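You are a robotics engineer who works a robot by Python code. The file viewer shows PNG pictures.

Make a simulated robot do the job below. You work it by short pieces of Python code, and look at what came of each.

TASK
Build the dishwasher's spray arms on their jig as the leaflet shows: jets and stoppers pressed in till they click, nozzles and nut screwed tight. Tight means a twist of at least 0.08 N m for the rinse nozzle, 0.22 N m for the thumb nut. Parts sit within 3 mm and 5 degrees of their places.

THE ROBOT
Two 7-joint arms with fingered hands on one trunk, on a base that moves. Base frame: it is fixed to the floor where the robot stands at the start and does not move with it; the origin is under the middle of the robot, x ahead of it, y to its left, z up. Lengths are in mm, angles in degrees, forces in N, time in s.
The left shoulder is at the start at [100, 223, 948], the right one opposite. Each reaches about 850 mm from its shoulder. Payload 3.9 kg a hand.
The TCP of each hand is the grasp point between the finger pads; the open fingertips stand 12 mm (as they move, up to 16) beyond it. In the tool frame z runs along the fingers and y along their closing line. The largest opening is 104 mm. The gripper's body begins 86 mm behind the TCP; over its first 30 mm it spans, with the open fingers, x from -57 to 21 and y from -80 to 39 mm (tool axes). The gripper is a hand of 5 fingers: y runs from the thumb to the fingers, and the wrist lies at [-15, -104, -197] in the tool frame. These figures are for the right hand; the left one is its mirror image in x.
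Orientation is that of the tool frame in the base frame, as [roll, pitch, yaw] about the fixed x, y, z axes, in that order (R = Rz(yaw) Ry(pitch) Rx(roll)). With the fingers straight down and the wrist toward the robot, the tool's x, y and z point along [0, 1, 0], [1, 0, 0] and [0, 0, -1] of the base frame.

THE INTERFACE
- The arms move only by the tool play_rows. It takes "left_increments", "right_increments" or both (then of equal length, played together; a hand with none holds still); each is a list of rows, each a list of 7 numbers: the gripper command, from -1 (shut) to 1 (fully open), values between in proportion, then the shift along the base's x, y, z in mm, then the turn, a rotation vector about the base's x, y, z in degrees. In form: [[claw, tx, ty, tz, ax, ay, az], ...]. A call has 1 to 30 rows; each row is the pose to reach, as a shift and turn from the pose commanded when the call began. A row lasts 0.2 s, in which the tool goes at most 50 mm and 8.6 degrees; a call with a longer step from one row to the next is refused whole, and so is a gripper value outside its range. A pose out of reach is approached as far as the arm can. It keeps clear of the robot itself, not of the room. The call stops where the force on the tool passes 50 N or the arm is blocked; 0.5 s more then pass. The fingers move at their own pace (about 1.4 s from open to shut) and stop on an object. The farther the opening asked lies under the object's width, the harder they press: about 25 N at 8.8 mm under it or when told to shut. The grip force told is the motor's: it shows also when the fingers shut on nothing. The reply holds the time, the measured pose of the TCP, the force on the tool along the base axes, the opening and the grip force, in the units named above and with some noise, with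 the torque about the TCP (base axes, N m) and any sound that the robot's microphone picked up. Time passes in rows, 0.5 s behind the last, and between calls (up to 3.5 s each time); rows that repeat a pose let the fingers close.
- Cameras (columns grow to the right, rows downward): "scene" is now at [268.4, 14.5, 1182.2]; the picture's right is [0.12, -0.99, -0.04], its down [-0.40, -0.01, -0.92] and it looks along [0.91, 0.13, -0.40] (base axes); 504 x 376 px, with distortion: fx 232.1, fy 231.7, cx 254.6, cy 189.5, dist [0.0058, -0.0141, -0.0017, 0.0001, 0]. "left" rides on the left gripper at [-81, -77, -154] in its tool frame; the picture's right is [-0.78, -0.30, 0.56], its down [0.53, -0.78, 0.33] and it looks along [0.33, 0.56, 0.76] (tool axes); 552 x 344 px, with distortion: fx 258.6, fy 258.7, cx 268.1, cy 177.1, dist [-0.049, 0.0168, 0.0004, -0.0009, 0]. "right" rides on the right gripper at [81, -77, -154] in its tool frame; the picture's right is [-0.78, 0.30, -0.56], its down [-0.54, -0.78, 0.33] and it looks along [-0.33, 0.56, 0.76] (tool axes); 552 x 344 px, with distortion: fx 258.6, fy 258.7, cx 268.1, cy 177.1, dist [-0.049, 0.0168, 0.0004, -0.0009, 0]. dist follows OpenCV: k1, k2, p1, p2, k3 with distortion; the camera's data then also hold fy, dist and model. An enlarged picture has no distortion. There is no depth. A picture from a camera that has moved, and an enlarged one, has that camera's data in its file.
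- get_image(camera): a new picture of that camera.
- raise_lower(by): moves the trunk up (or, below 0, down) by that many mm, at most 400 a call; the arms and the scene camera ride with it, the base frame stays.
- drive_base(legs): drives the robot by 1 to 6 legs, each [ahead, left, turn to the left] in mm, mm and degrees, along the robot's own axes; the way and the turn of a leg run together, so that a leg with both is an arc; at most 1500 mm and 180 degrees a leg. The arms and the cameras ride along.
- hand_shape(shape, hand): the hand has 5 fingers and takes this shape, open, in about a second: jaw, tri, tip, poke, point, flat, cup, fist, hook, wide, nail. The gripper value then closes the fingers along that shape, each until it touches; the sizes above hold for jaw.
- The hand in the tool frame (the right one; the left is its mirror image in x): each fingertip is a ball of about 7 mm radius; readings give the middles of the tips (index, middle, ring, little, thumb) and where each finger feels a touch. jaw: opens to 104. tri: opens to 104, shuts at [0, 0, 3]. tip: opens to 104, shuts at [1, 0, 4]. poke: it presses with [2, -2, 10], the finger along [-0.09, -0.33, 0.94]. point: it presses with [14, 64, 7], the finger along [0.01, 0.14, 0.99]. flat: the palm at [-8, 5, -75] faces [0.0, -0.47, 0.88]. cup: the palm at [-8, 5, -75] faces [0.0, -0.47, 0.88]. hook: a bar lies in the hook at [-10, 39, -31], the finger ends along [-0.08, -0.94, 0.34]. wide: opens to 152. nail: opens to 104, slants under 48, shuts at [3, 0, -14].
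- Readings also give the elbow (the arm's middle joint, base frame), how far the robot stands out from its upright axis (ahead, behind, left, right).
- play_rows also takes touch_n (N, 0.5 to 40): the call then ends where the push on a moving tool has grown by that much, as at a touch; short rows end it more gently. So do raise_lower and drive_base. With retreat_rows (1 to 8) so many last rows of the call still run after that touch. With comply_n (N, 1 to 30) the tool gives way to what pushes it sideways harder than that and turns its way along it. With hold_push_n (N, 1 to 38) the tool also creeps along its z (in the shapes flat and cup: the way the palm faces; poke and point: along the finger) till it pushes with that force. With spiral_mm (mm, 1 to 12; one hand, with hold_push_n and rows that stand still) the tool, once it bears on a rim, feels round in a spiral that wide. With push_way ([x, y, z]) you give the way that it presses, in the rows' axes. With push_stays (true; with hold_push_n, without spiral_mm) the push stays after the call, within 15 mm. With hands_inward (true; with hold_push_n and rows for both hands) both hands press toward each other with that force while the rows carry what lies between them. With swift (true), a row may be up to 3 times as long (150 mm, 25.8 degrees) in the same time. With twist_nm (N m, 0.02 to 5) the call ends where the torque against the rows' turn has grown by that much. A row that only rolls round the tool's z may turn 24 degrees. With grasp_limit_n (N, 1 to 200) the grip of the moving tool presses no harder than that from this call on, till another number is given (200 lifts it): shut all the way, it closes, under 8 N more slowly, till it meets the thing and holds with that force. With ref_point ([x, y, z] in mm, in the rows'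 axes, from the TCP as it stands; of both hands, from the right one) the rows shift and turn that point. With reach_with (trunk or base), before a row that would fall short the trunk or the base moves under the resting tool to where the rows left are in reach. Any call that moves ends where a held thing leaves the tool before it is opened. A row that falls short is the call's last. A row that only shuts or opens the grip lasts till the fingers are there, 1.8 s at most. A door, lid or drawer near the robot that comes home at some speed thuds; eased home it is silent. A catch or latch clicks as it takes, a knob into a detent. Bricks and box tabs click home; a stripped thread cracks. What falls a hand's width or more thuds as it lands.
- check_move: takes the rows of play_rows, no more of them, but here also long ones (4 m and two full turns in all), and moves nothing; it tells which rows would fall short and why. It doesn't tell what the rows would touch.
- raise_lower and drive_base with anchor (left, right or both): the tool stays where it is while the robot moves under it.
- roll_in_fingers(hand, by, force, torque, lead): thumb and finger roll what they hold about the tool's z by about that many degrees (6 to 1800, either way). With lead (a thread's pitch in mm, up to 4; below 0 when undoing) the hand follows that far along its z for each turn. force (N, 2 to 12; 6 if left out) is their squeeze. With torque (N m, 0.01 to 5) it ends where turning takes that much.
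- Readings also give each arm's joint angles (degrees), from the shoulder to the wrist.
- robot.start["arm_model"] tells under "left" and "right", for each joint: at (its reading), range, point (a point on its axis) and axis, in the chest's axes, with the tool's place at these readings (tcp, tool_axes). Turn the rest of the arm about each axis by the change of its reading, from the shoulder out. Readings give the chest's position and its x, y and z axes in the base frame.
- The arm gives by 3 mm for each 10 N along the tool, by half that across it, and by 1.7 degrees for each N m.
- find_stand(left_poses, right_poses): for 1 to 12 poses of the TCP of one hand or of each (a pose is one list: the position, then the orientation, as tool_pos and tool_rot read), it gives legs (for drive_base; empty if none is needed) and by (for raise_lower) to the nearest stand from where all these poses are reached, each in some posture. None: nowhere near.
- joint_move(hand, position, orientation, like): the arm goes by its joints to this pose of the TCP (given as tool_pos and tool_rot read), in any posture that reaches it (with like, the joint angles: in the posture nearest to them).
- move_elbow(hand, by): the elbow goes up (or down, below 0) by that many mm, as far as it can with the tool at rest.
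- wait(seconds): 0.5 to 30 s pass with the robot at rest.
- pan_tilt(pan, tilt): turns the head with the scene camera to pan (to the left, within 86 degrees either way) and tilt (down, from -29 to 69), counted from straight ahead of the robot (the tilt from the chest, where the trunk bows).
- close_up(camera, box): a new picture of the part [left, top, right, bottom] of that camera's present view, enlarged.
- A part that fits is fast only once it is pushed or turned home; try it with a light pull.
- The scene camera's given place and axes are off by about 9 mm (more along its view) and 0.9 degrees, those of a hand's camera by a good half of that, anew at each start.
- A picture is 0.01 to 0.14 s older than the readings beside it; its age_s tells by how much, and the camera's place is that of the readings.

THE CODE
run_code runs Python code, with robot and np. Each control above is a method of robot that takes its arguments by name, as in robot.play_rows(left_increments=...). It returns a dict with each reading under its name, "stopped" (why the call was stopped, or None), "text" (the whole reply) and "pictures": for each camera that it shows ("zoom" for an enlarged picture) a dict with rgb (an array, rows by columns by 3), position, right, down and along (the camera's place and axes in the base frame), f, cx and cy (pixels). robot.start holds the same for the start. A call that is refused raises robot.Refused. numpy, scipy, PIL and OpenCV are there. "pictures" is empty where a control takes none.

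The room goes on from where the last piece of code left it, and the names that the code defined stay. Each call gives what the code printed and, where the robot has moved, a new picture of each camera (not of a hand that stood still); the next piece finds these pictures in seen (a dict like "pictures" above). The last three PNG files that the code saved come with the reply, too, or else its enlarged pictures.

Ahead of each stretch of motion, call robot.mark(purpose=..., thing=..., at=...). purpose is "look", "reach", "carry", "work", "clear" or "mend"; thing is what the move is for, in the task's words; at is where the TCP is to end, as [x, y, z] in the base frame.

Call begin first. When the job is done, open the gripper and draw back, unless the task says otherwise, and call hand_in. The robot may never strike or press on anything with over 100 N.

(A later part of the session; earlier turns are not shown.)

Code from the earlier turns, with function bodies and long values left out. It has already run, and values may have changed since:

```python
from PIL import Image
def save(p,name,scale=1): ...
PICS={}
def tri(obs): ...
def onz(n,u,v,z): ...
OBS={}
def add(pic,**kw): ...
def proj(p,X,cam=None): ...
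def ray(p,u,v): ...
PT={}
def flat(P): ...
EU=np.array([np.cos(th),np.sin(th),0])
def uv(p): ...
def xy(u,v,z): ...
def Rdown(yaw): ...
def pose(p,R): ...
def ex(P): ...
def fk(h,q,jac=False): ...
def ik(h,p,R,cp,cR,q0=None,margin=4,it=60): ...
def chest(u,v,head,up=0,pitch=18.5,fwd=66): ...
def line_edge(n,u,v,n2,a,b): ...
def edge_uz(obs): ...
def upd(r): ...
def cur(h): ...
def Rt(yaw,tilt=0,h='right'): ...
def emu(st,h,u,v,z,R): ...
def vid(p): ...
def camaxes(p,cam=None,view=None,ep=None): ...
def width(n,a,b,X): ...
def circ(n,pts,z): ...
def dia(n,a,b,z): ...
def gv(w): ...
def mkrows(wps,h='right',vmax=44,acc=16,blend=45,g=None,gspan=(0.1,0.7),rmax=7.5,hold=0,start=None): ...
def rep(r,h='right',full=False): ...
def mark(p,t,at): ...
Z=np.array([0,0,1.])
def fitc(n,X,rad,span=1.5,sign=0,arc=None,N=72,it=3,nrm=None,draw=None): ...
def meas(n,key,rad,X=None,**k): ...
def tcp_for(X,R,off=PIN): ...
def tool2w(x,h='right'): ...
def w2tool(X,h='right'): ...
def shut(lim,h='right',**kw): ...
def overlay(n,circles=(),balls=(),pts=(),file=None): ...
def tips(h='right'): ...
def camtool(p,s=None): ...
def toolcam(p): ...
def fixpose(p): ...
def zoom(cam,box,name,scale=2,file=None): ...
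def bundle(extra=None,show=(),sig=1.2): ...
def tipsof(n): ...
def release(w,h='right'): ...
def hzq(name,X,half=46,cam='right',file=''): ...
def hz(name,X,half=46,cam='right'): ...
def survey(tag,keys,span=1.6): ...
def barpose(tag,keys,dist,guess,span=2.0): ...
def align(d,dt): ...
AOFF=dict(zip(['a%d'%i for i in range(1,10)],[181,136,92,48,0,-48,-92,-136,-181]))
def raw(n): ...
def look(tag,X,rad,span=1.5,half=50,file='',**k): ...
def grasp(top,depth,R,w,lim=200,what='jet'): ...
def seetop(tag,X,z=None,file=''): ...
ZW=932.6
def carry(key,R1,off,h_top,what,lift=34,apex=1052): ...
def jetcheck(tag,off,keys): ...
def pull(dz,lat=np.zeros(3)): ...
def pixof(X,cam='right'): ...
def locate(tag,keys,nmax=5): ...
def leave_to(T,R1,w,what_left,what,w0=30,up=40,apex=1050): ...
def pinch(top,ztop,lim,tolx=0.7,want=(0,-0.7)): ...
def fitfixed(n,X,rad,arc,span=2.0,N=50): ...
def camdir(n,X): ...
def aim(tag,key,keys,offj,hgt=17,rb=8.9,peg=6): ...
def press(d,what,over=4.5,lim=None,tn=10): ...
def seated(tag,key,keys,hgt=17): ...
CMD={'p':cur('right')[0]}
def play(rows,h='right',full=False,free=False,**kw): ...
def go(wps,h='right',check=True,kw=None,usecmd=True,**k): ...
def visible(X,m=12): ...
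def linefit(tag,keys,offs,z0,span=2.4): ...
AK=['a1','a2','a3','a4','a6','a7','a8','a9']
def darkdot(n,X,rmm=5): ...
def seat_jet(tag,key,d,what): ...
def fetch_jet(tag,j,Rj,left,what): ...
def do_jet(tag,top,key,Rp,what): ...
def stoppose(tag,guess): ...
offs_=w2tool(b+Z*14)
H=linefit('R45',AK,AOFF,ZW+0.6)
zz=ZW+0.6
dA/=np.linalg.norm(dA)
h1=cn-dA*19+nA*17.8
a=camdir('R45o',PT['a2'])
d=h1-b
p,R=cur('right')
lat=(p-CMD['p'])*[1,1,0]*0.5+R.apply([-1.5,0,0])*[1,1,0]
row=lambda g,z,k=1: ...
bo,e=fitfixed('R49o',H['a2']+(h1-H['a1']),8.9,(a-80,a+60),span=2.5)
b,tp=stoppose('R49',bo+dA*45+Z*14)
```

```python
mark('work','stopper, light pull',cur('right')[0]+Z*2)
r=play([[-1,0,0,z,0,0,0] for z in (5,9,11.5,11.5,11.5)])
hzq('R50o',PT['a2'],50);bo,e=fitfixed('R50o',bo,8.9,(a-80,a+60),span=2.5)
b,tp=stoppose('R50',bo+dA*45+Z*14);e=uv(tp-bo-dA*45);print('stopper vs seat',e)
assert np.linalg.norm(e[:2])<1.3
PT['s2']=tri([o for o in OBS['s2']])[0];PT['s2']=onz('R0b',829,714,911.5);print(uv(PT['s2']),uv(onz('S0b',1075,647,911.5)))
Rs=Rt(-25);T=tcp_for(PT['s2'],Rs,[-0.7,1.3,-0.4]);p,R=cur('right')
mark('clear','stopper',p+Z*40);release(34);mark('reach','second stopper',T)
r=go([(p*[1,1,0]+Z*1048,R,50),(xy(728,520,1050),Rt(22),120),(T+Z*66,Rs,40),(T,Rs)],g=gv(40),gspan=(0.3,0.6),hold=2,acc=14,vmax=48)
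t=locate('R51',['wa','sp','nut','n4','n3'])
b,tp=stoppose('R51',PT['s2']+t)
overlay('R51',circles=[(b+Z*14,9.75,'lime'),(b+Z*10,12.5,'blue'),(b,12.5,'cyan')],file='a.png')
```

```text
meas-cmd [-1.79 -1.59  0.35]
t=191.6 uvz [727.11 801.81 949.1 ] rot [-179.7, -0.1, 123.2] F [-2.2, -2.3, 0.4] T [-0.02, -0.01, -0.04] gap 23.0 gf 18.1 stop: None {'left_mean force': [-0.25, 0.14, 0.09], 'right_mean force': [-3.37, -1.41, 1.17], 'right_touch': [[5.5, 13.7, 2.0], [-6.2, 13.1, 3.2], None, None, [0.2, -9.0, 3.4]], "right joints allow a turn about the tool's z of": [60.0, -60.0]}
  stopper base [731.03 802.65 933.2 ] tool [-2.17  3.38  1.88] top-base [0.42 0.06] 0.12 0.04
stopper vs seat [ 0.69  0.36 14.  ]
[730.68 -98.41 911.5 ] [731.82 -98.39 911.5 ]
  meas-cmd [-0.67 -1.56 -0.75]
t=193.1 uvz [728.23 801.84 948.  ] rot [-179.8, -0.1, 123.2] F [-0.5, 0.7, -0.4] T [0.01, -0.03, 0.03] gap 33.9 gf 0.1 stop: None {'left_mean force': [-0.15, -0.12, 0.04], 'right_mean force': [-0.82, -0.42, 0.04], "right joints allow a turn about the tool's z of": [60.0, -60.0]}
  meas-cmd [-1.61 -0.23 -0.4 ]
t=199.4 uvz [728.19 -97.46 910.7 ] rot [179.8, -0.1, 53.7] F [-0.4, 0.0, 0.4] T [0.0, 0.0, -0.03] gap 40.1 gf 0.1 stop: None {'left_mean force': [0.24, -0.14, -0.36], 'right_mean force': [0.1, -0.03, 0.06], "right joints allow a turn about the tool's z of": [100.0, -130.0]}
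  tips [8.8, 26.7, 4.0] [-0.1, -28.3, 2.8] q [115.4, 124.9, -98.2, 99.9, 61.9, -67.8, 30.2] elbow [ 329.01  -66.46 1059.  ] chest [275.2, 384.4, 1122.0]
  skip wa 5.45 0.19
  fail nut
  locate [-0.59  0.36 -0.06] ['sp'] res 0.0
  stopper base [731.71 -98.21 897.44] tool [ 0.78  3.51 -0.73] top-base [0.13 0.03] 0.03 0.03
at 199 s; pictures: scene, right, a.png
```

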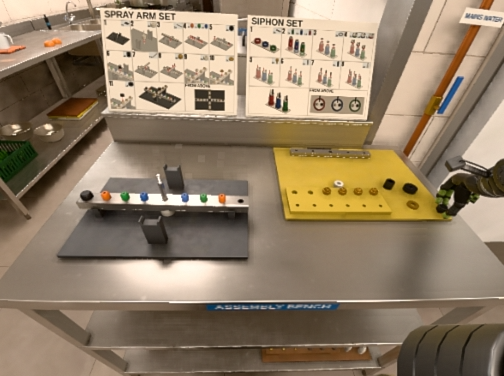

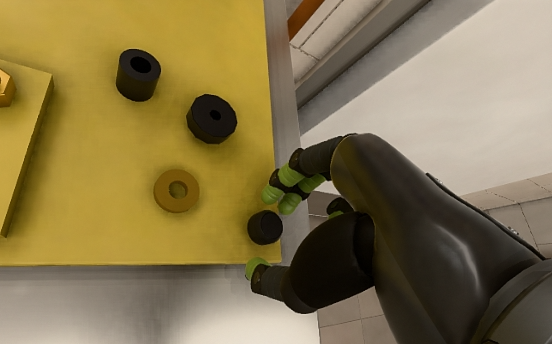

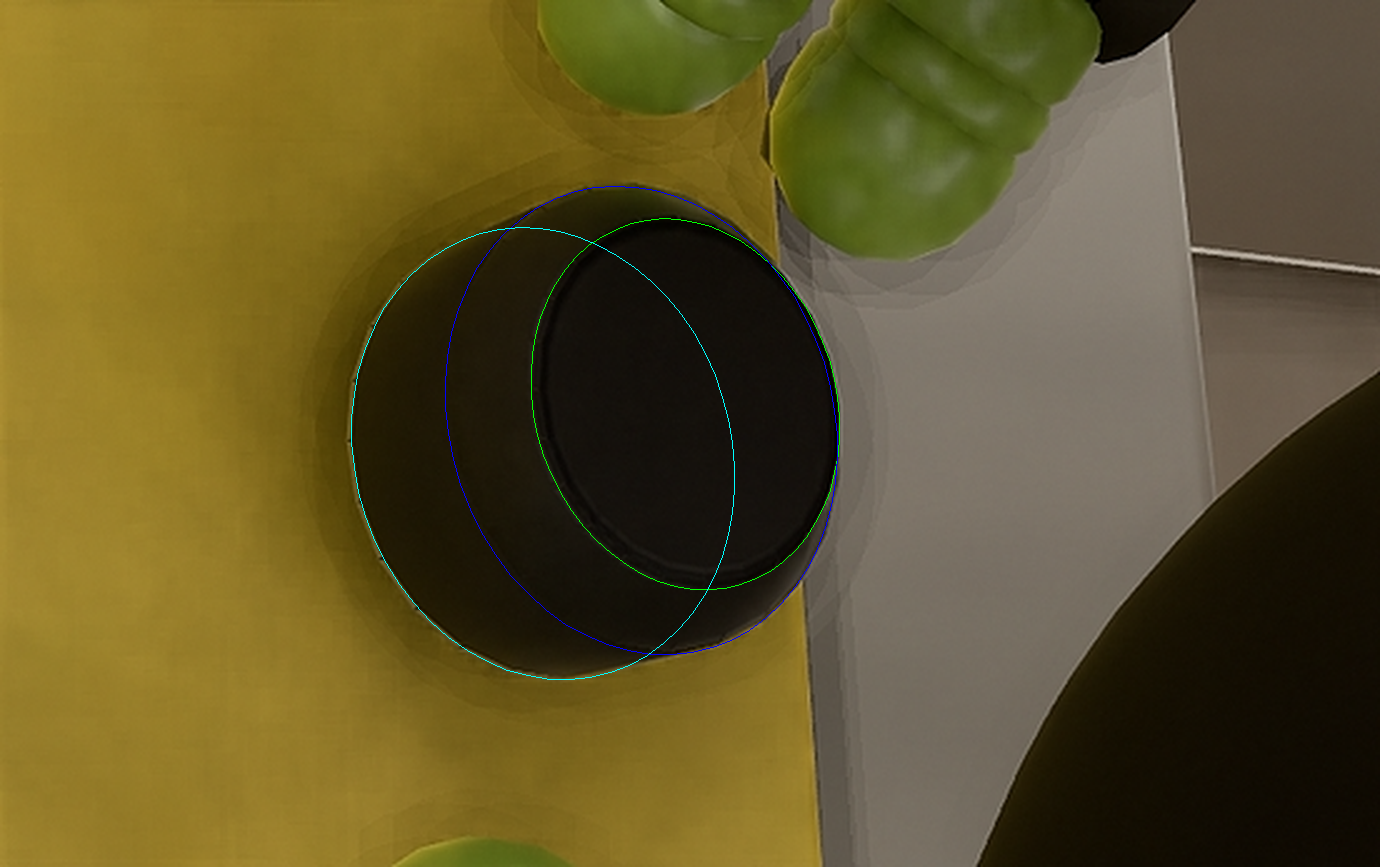

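```python
for k in('wa','nut','sp'):hzq('R51'+k,PT[k],50,file='')
W=Image.new('RGB',(1656,344))
for i,k in enumerate(('wa','nut','sp')):W.paste(Image.fromarray(np.clip(np.asarray(PICS['R51'+k]['rgb'],float)**0.75*5,0,255).astype(np.uint8)),(552*i,0))
W.save('b.png')
print(uv(fitc('R51wa',PT['wa'],15,span=2.5,arc=(-60,60))[0]),uv(PT['wa']),uv(PT['nut']),uv(PT['sp']))
r=pinch(b+Z*14,-0.2,16,tolx=0.8,want=(-0.7,1.5))
b,tp=stoppose('R52',tool2w([-1,1.3,-0.3]));offs_=w2tool(b+Z*14)
Rp=Rt(5);r=carry('a9',Rp,offs_,29,'second stopper',lift=36)
H=linefit('R53',AK[:-1],AOFF,ZW+0.6);b,tp=stoppose('R53',tool2w(offs_));d=H['a9']-b;print('to go',uv(d))
overlay('R53',circles=[(b+Z*14,9.75,'lime'),(b+Z*10,12.5,'blue'),(b,12.5,'cyan'),(H['a9'],7.5,'red')],file='a.png')
```

```text
[756.19 -34.65 895.19] [755.65 -34.71 895.19] [815.32 -55.21 906.7 ] [833.13   0.87 913.23]
  adjust [1.48 2.01 0.  ]
  meas-cmd [ 0.11  0.38 -0.01]
t=201.9 uvz [731.56 -96.45 910.9 ] rot [179.8, -0.1, 53.5] F [0.2, 0.0, 1.0] T [0.02, -0.03, 0.0] gap 15.0 gf 15.9 stop: None {'left_mean force': [0.22, -0.09, 0.13], 'right_mean force': [-0.13, 0.02, 0.08], 'right_touch': [[5.8, 8.5, 4.0], [-6.9, 10.4, 3.7], None, None, [-0.3, -14.7, 2.2]], "right joints allow a turn about the tool's z of": [100.0, -130.0]}
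  tips [10.6, 11.3, 3.7] [-0.5, -18.8, 4.0] q [115.4, 124.4, -98.4, 99.6, 61.9, -67.7, 30.4] elbow [ 331.34  -64.86 1060.7 ] chest [275.2, 384.4, 1122.0]
  stopper base [729.21 -98.25 897.2 ] tool [-2.61 -1.38 -0.31] top-base [ 0.14 -0.17] 0.04 0.03
  meas-cmd [ 1.87 -0.87 -0.19]
t=206.3 uvz [727.16 443.06 961.1 ] rot [-179.7, 0.0, 83.3] F [0.1, -0.2, 0.0] T [-0.02, 0.01, 0.02] gap 14.9 gf 15.2 stop: None {'left_mean force': [-0.02, -0.17, 0.14], 'right_mean force': [0.05, -0.05, -0.26], 'right_touch': [[7.1, 8.4, 3.1], [-7.2, 9.5, 3.8], None, None, [0.2, -13.2, 2.8]], "right joints allow a turn about the tool's z of": [110.0, -240.0]}
  tips [10.6, 11.3, 3.7] [-0.4, -18.2, 3.7] q [107.9, 57.4, -96.1, 123.8, 61.6, -89.8, 89.6] elbow [ 630.64  115.69 1158.5 ] chest [277.7, 386.3, 1118.7]
  line shift [2.06 0.07 0.53] turn -0.23 n 3 res 0.7
  stopper base [725.87 440.18 947.42] tool [-2.76 -1.54 -0.31] top-base [0.47 0.  ] 0.09 0.03
to go [ -0.4    1.12 -13.68]
at 206 s; pictures: scene, right, b.png, a.png
```

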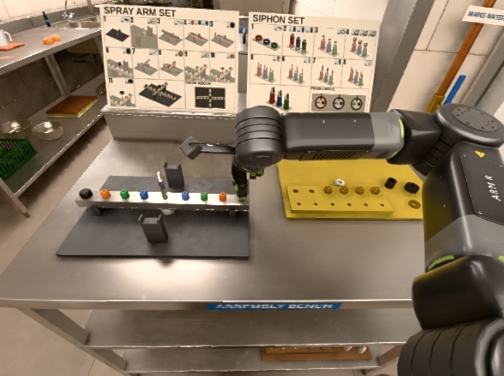

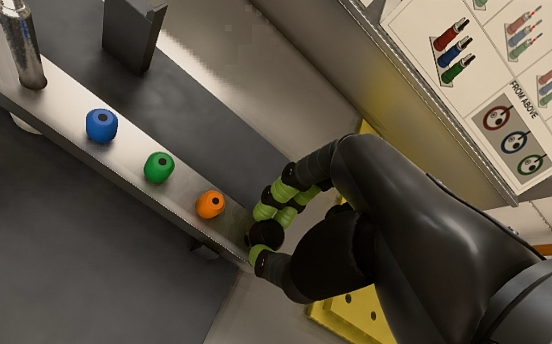

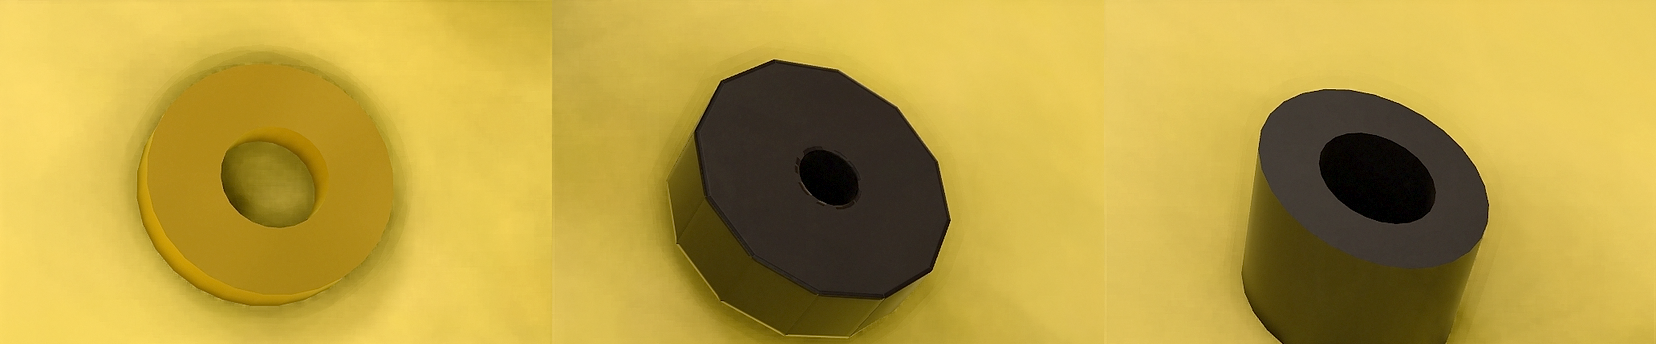

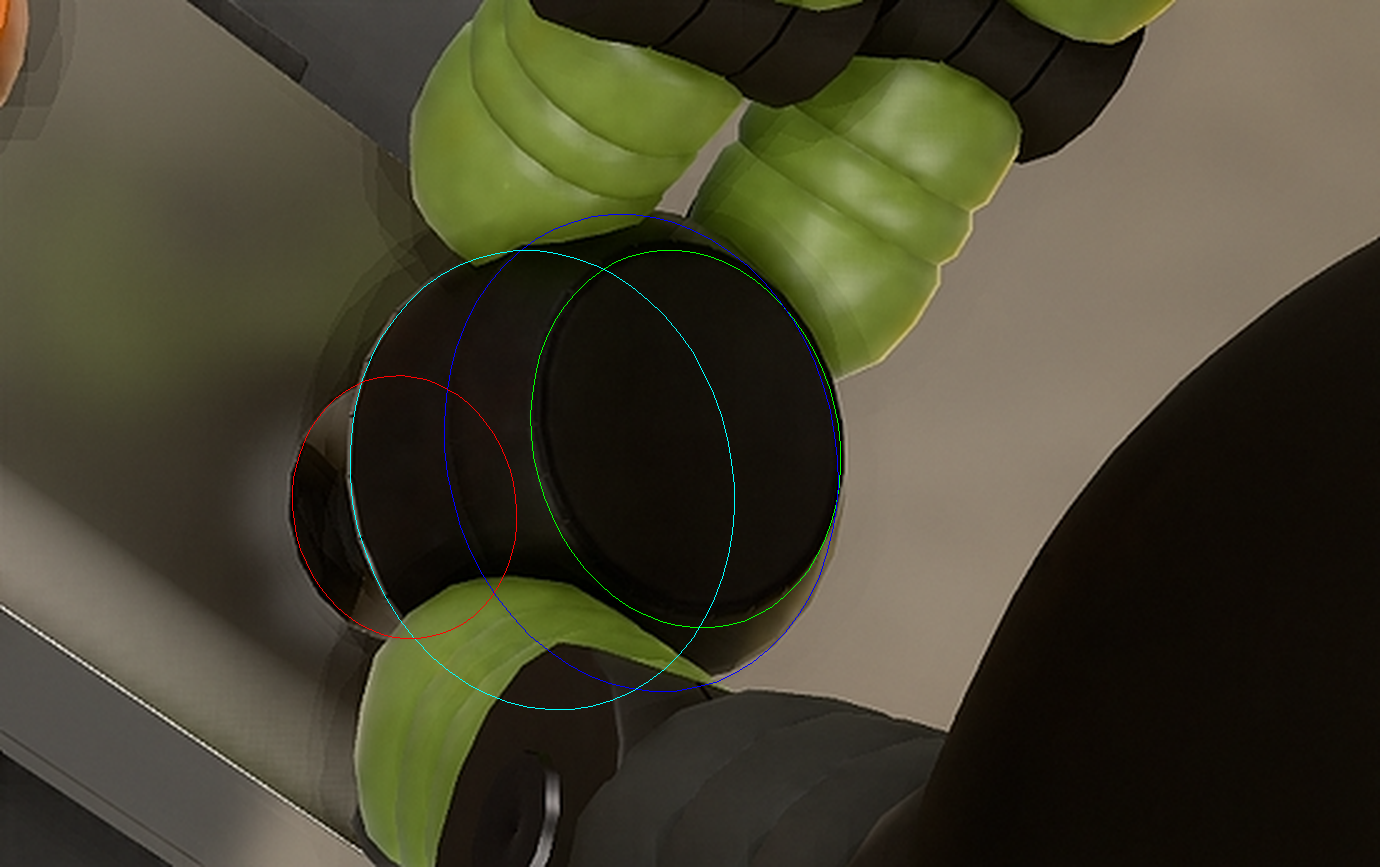

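```python
r=press(d+EU*0.2,'second stopper',over=8.5,tn=18)
H=linefit('R54',AK[:-1],AOFF,ZW+0.6);b,tp=stoppose('R54',H['a9']+Z*14);print('stopper vs seat',uv(b-H['a9']),uv(tp-H['a9']))
overlay('R54',circles=[(H['a9']+Z*14,9.75,'lime'),(H['a9'],12.5,'cyan')],file='a.png')
```

```text
meas-cmd [ 0.18 -0.93  7.29]
t=209.0 uvz [726.21 443.69 946.3 ] rot [179.5, 0.1, 83.3] F [-2.9, -2.6, 13.9] T [0.04, -0.02, 0.0] gap 15.2 gf 15.7 stop: None {'right_touch': [[6.0, 9.4, 8.5], [-6.6, 10.2, 3.3], None, None, [-0.3, -14.2, 3.7]], "right joints allow a turn about the tool's z of": [110.0, -240.0], 'heard': 'snap'}
  tips [9.0, 10.1, 3.6] [0.5, -18.5, 2.5] q [105.7, 57.1, -97.0, 124.0, 58.5, -88.9, 90.9] elbow [ 631.64  118.76 1147.2 ] chest [275.6, 387.3, 1119.0]
  line shift [ 1.42 -0.27  0.95] turn -0.3 n 3 res 0.9
  stopper base [724.66 440.84 934.15] tool [-2.7  -1.78 -1.86] top-base [0.04 0.05] 0.05 0.02
stopper vs seat [ 0.02 -0.11  0.  ] [ 0.07 -0.06 14.  ]
at 209 s; pictures: scene, right, a.png
```

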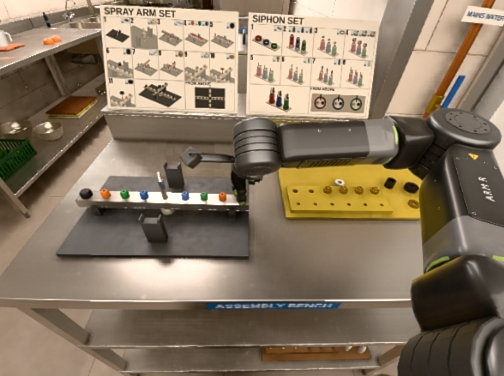

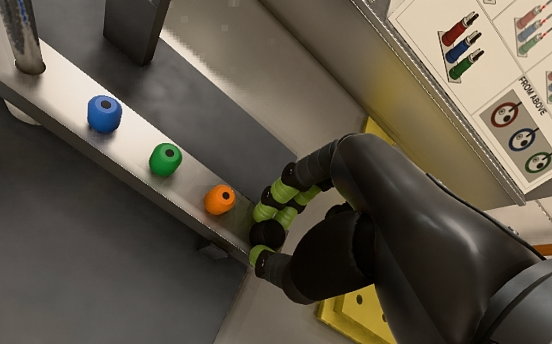

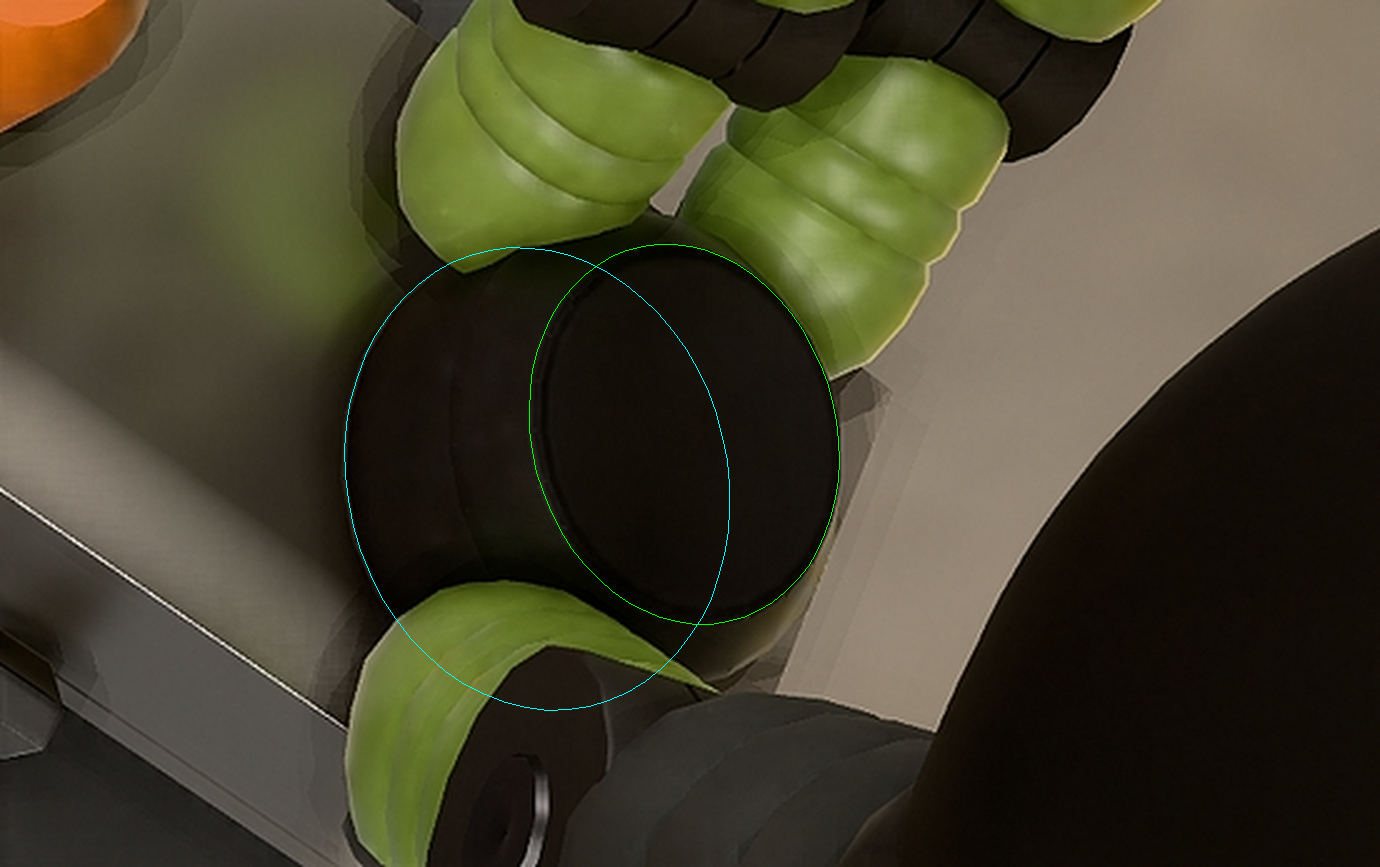

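```python
mark('work','second stopper, light pull',cur('right')[0]+Z*2)
r=play([[-1,0,0,z,0,0,0] for z in (5,9,11,11,11)])
H=linefit('R55',AK[:-1],AOFF,ZW+0.6);b,tp=stoppose('R55',H['a9']+Z*14);e=uv(tp-H['a9']);print('stopper vs seat',e);assert np.linalg.norm(e[:2])<1.0
Rs=Rt(-10);T=tcp_for(PT['sp'],Rs,[-1.2,0.5,-4.0])
r=leave_to(T,Rs,40,'second stopper','spacer',w0=35)
t=locate('R56',['n1','n2','n3','n4','ub','r5','r4','r3'])
top=look('R56',PT['sp']+t,13,span=2.5,arc=(-100,40));print(w2tool(top))
overlay('R56',circles=[(top,13,'lime'),(top,6.5,'lime'),(top-Z*24,13,'cyan')],file='a.png')
```

```text
meas-cmd [-0.8  -0.63 -1.01]
t=210.1 uvz [725.23 443.99 949.  ] rot [-179.8, 0.4, 83.4] F [0.3, -0.8, -2.8] T [0.01, -0.03, 0.02] gap 14.7 gf 16.3 stop: None {'left_mean force': [0.63, 0.14, -0.06], 'right_mean force': [-0.22, 0.51, -2.1], 'right_touch': [[6.4, 8.4, 4.2], [-6.4, 10.7, 3.9], None, None, [0.1, -13.8, 3.8]], "right joints allow a turn about the tool's z of": [110.0, -240.0]}
  line shift [ 0.12 -0.04  1.85] turn -0.03 n 3 res 0.6
  stopper base [724.26 440.58 935.05] tool [-3.31 -1.27 -0.02] top-base [ 0.22 -0.1 ] 0.04 0.02
stopper vs seat [ 0.29 -0.69 14.  ]
  meas-cmd [-1.01 -0.57 -0.91]
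t=212.2 uvz [725.02 444.05 949.1 ] rot [-179.8, 0.4, 83.4] F [0.1, -0.2, 0.2] T [-0.02, 0.0, 0.02] gap 34.4 gf 0.0 stop: None {'left_mean force': [-0.05, 0.06, -0.11], 'right_mean force': [-0.03, -0.06, -0.46], "right joints allow a turn about the tool's z of": [110.0, -240.0]}
  meas-cmd [-1.98  1.32 -1.13]
t=216.3 uvz [830.86   3.46 908.1 ] rot [-180.0, -0.4, 68.5] F [-0.8, -0.5, -0.4] T [0.01, 0.0, 0.0] gap 39.0 gf 0.0 stop: None {'left_mean force': [-0.03, -0.04, 0.17], 'right_mean force': [0.06, 0.01, -0.11], "right joints allow a turn about the tool's z of": [150.0, -100.0]}
  tips [9.1, 26.8, 4.3] [-0.2, -27.2, 2.6] q [107.9, 105.9, -100.1, 92.5, 69.5, -59.0, 29.9] elbow [ 427.08  -58.71 1095.4 ] chest [276.0, 384.6, 1118.7]
  locate [-0.01  1.31  0.4 ] ['n3', 'n4', 'r5', 'r4'] res 2.8
  R56 [833.09   2.25 913.63] d [-0.03  0.07] dia 25.86 res 0.02
[-0.78  2.4  -5.54]
at 216 s; pictures: scene, right, a.png
```

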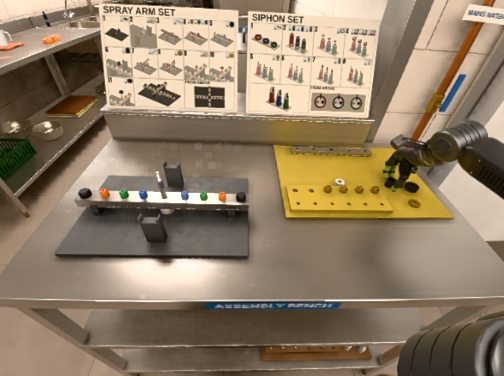

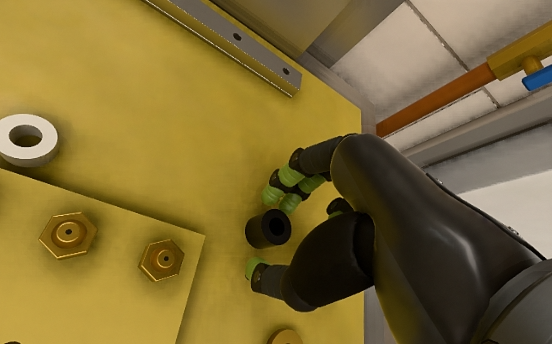

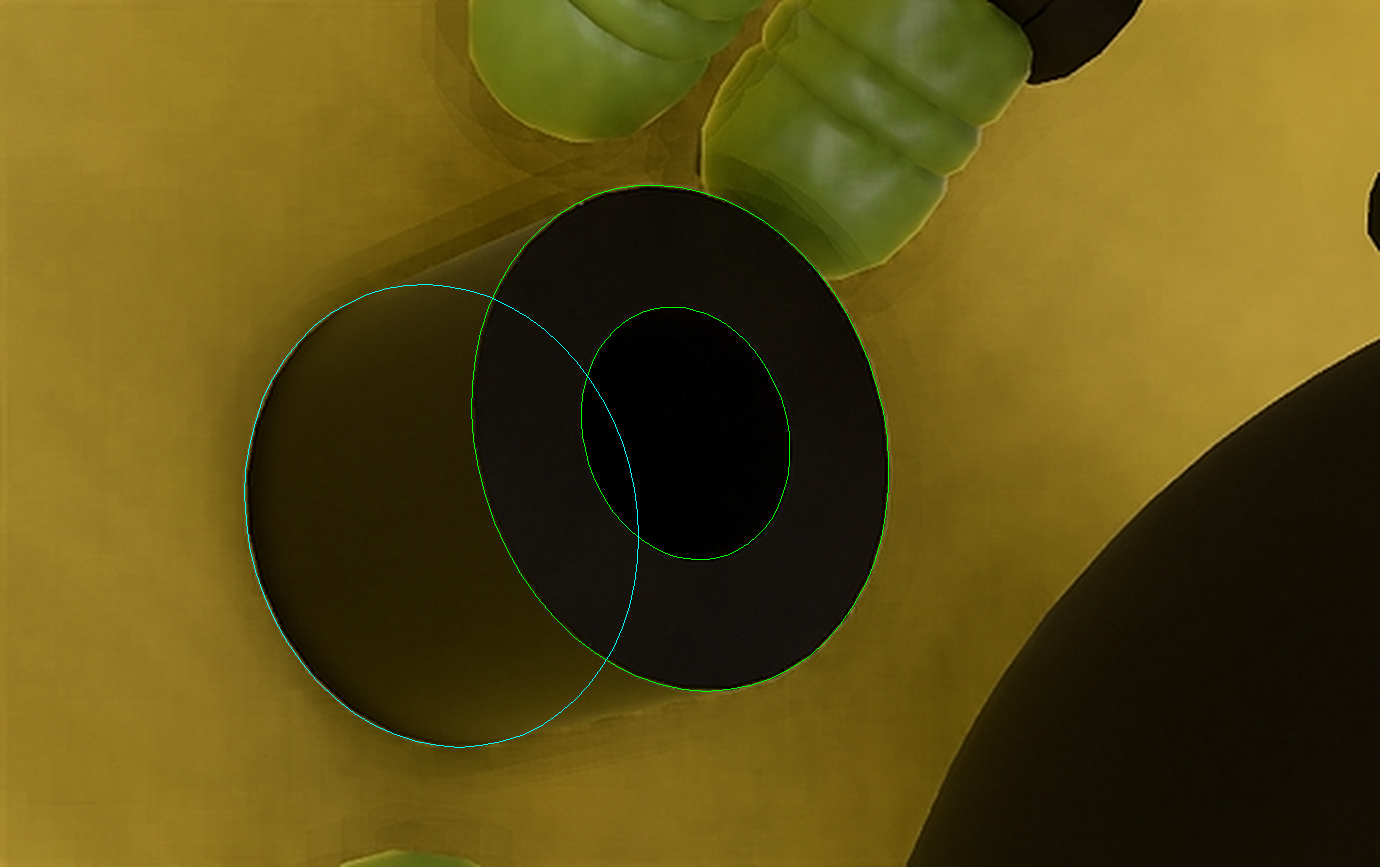

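```python
hzq('R56n',(PT['n3']+PT['n4'])/2-Z*6,95,file='b.png');t56=t.copy()
def ringpose(tag,guess,ro,hgt):
    hzq(tag,guess-Z*hgt*0.3,52);raw(tag);a=camdir(tag,guess)
    tp,e2=fitfixed(tag,guess,ro,(a+100,a+260),span=3.0)
    b,e1=fitfixed(tag,tp-Z*hgt,ro,(a-85,a+30),span=2.0)
    print('  ring top',uv(tp),'tool',w2tool(tp),'top-base',uv(tp-b)[:2],round(e1,2),round(e2,2))
    overlay(tag,circles=[(tp,ro,'lime'),(tp,6.5,'lime'),(b,ro,'cyan')],file='a.png');return b,tp
r=pinch(top,-5.5,14,tolx=1.0,want=(-1.2,1.2))
b,tp=ringpose('R57',tool2w([-1.8,0.3,-5.5]),13,24);offs_=w2tool(tp)
SP=xy(726.7,622.3,0);Rp=Rt(10);p,R=cur('right');T=tcp_for(SP+Z*(1009+7+24),Rp,offs_);mark('carry','spacer',T-Z*83)
r=go([(p+Z*75,R,40),(xy(760,430,1042),Rt(5),120),(T+Z*5,Rp,30),(T,Rp)],hold=2)
H=linefit('R58',AK[1:-1],AOFF,ZW+0.6);b,tp=ringpose('R58',tool2w(offs_),13,24)
print(uv(H['a5']-b))
overlay('R58',circles=[(tp,13,'lime'),(b,13,'cyan'),(SP+Z*1009,3,'red'),(SP+Z*991,6,'red')],file='a.png')
```

```text
adjust [0. 0. 0.]
  meas-cmd [-1.19  0.62 -0.57]
t=217.9 uvz [830.67   3.42 908.1 ] rot [-180.0, -0.4, 68.5] F [-0.4, 0.5, 0.8] T [-0.02, 0.0, 0.02] gap 19.2 gf 6.9 stop: None {'left_mean force': [0.01, -0.18, -0.14], 'right_mean force': [0.0, -0.12, -0.12], 'right_touch': [[4.2, 10.3, 4.3], [-7.8, 10.5, 3.5], None, None, [-0.1, -12.2, 3.1]], "right joints allow a turn about the tool's z of": [150.0, -100.0]}
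  tips [8.8, 14.4, 4.8] [0.0, -19.5, 2.8] q [107.9, 105.9, -100.1, 92.5, 69.5, -59.1, 29.9] elbow [ 427.08  -58.71 1095.4 ] chest [276.0, 384.7, 1118.7]
  ring top [828.18   2.32 913.59] tool [-1.47 -2.26 -5.5 ] top-base [-0.1  0.2] 0.03 0.04
  meas-cmd [-0.45 -0.81  1.2 ]
t=222.8 uvz [ 728.23  623.33 1035.7 ] rot [179.9, 0.3, 88.3] F [0.8, 0.0, 0.1] T [0.02, 0.02, -0.01] gap 17.9 gf 14.4 stop: None {'left_mean force': [-0.3, -0.01, -0.08], 'right_mean force': [0.01, -0.07, -0.26], 'right_touch': [[6.0, 9.2, 3.4], [-7.7, 11.6, 3.4], None, None, [-1.5, -11.8, 3.9]], "right joints allow a turn about the tool's z of": [90.0, -150.0]}
  tips [7.9, 13.2, 4.1] [-0.8, -16.5, 3.1] q [111.5, 25.5, -91.3, 94.3, 68.2, -92.7, 85.4] elbow [ 649.58  287.09 1202.  ] chest [278.3, 387.9, 1120.3]
  line shift [-0.35 -0.87  0.95] turn -0.07 n 4 res 0.4
  ring top [ 728.45  620.52 1041.2 ] tool [-2.83 -0.25 -5.49] top-base [0.21 0.14] 0.03 0.04
[ -2.3    0.95 -83.05]
at 223 s; pictures: scene, right, b.png, a.png
```

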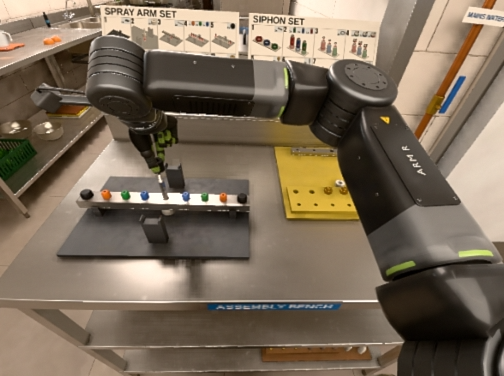

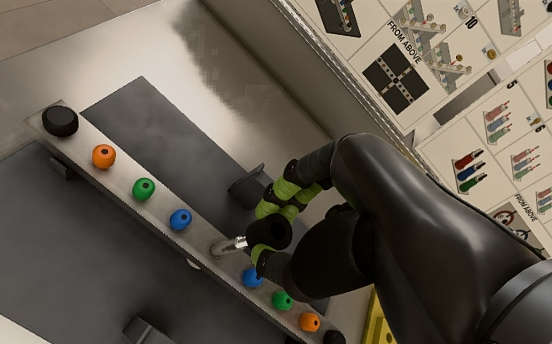

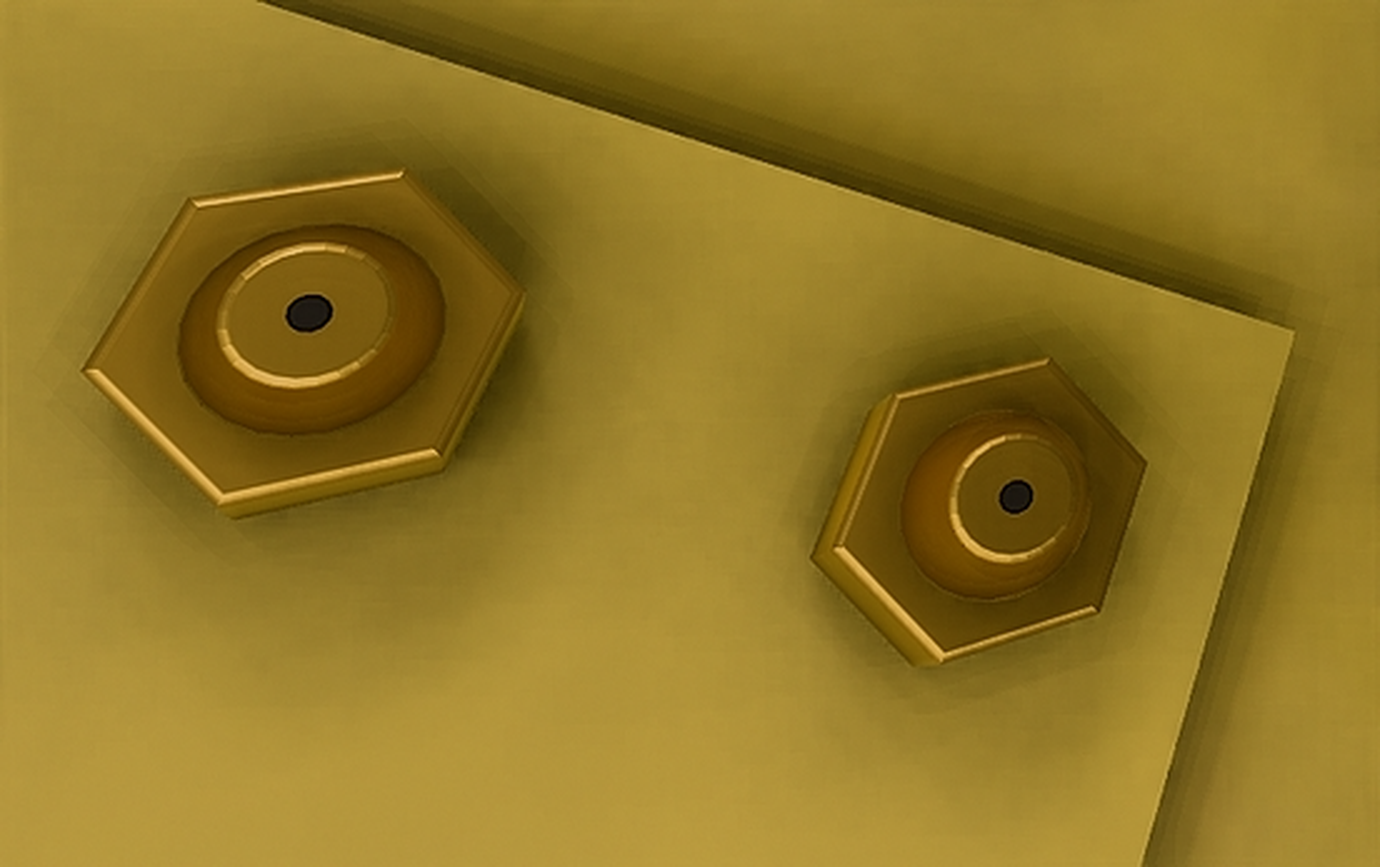

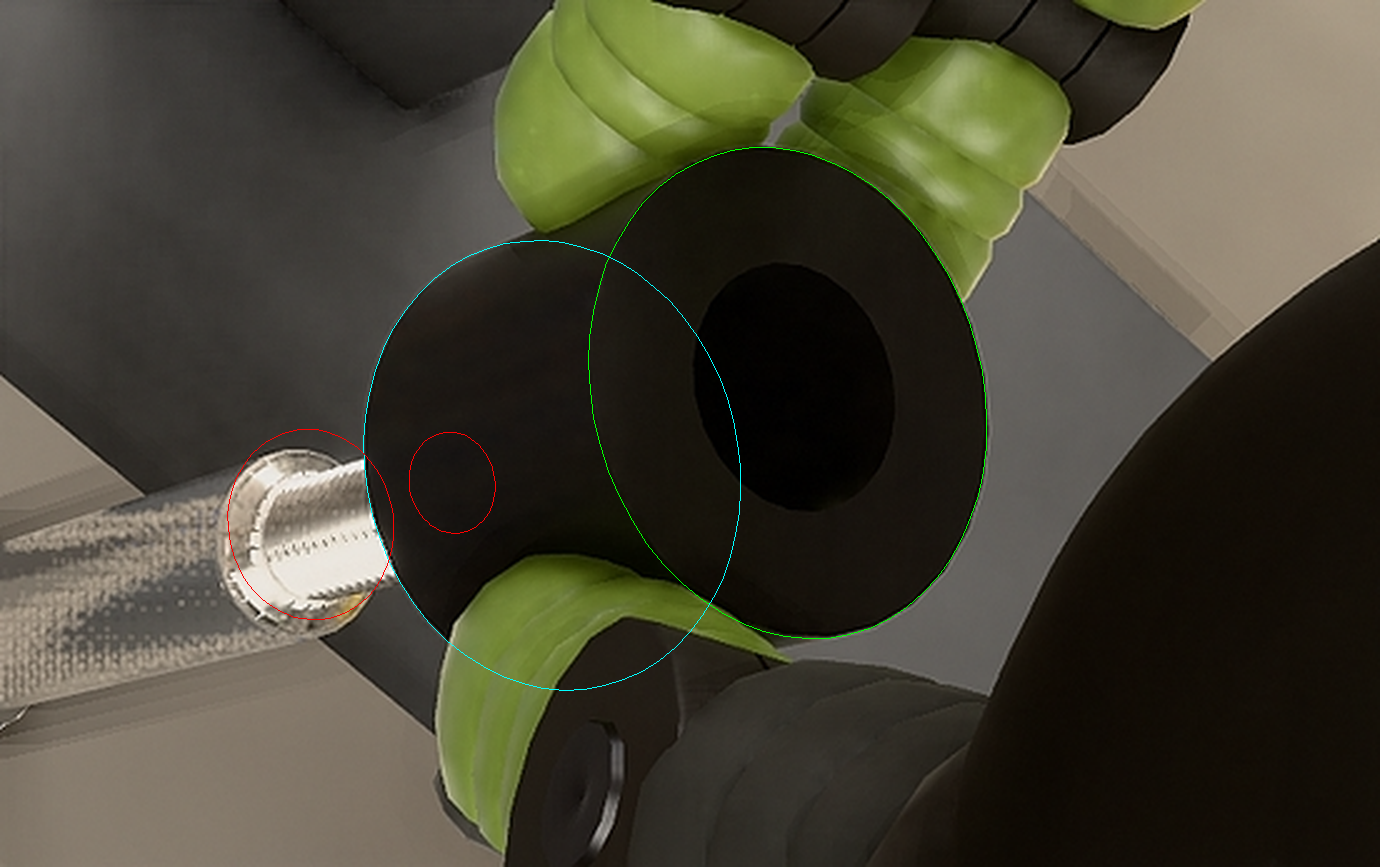

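```python
def slide(d,what,over=3,tn=6,step=5):
    p,R=cur('right');mark('carry',what,p+d);dl=d*[1,1,0];D=-d[2]
    zs=[1.0,3.0]+list(np.arange(7,D-4,step))+list(np.arange(D-2,D+over+0.1,2.5))
    rows=[[-1,*map(float,dl*(0.7 if i==0 else 1)-Z*z),0,0,0] for i,z in enumerate(zs)]
    return play(rows,full=True,touch_n=tn)
r=slide(H['a5']-b,'spacer')
H=linefit('R59',AK[1:-1],AOFF,ZW+0.6);b,tp=ringpose('R59',H['a5']+Z*24,13,24);print(uv(b-H['a5']),uv(tool2w(offs_)))
```

```text
meas-cmd [-0.2   1.24  2.05]
t=227.0 uvz [725.95 625.92 951.1 ] rot [179.8, 0.2, 88.3] F [1.6, -0.1, 3.5] T [0.02, -0.01, -0.01] gap 17.9 gf 13.6 stop: None {'right_touch': [[5.7, 9.3, 3.6], [-7.7, 10.1, 3.3], None, None, [-1.1, -12.4, 3.1]], "right joints allow a turn about the tool's z of": [110.0, -170.0]}
  tips [8.3, 13.2, 3.5] [0.0, -16.8, 3.7] q [104.1, 26.2, -95.8, 98.3, 60.5, -87.9, 91.9] elbow [ 657.75  291.03 1161.5 ] chest [277.3, 386.5, 1119.3]
  line shift [-0.09  0.95  0.61] turn -0.1 n 3 res 0.5
  ring top [725.58 623.81 957.81] tool [-2.04 -0.72 -6.71] top-base [-0.17  0.17] 0.02 0.04
[-0.47  0.49  0.  ] [723.96 624.1  956.59]
at 227 s; pictures: scene, right, a.png
```

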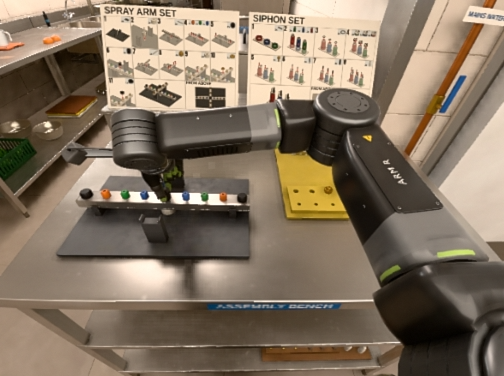

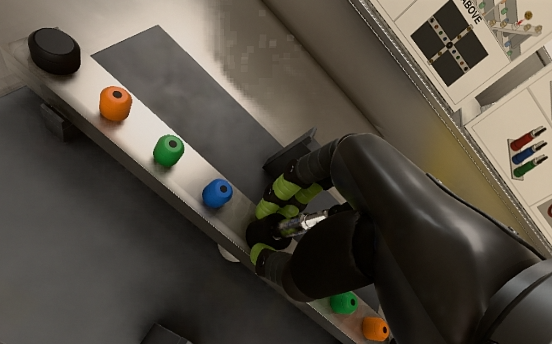

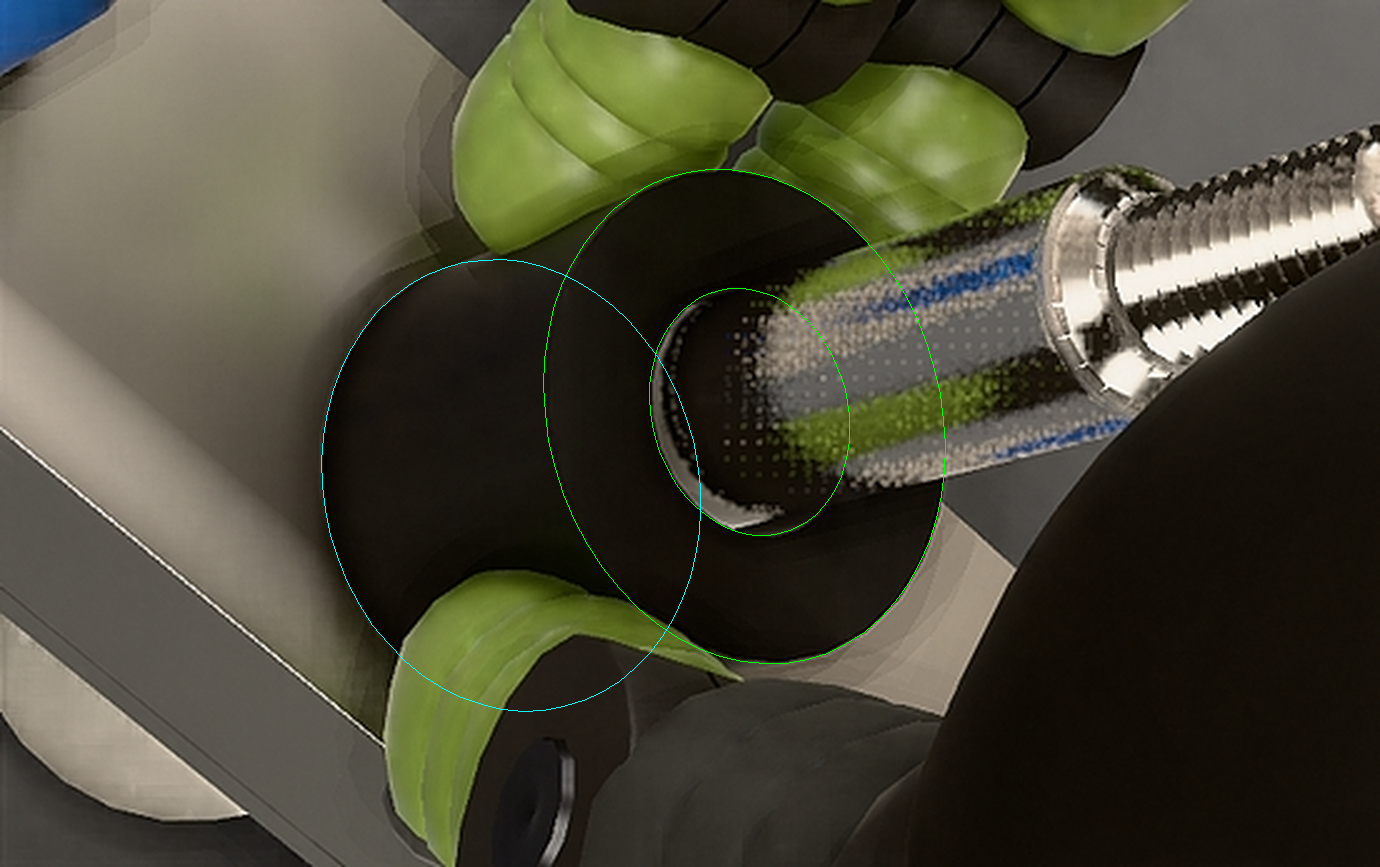

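```python
x,e=tri([('R0w',1047,107),('S0w',872,372),('R2b',461,366)]);print('lip corner',uv(x),e)
print('ledge foot',uv(onz('R2b',566,568,883.5)),uv(onz('R2b',134,862,883.5)))
for k in 'r1 r2 r3 r4 r5 t1t t1a t2t t2u t1b t2a t2b'.split():print(k,uv(PT[k]))
hzq('S59',tool2w([0,30,-50]),60,cam='scene',file='a.png')
zoom('left',[365,0,552,165],'L59',2.5,'b.png');
```

```text
lip corner [1061.59  -12.19  986.15] [1.6, 2.0, 1.2]
ledge foot [1060.4    -7.05  883.5 ] [1049.52  104.54  883.5 ]
r1 [1003.68  252.97  905.19]
r2 [1002.29  194.95  905.09]
r3 [1000.74  132.97  905.12]
r4 [999.7   70.67 905.03]
r5 [997.8   13.19 905.11]
t1t [826.82 641.01 966.66]
t1a [826.07 602.27 967.34]
t2t [645.4  642.45 965.26]
t2u [643.4  603.92 967.6 ]
t1b [810.   641.35 892.57]
t2a [628.15 642.87 892.84]
t2b [628.09 604.09 892.27]
at 227 s; pictures: a.png, b.png
```

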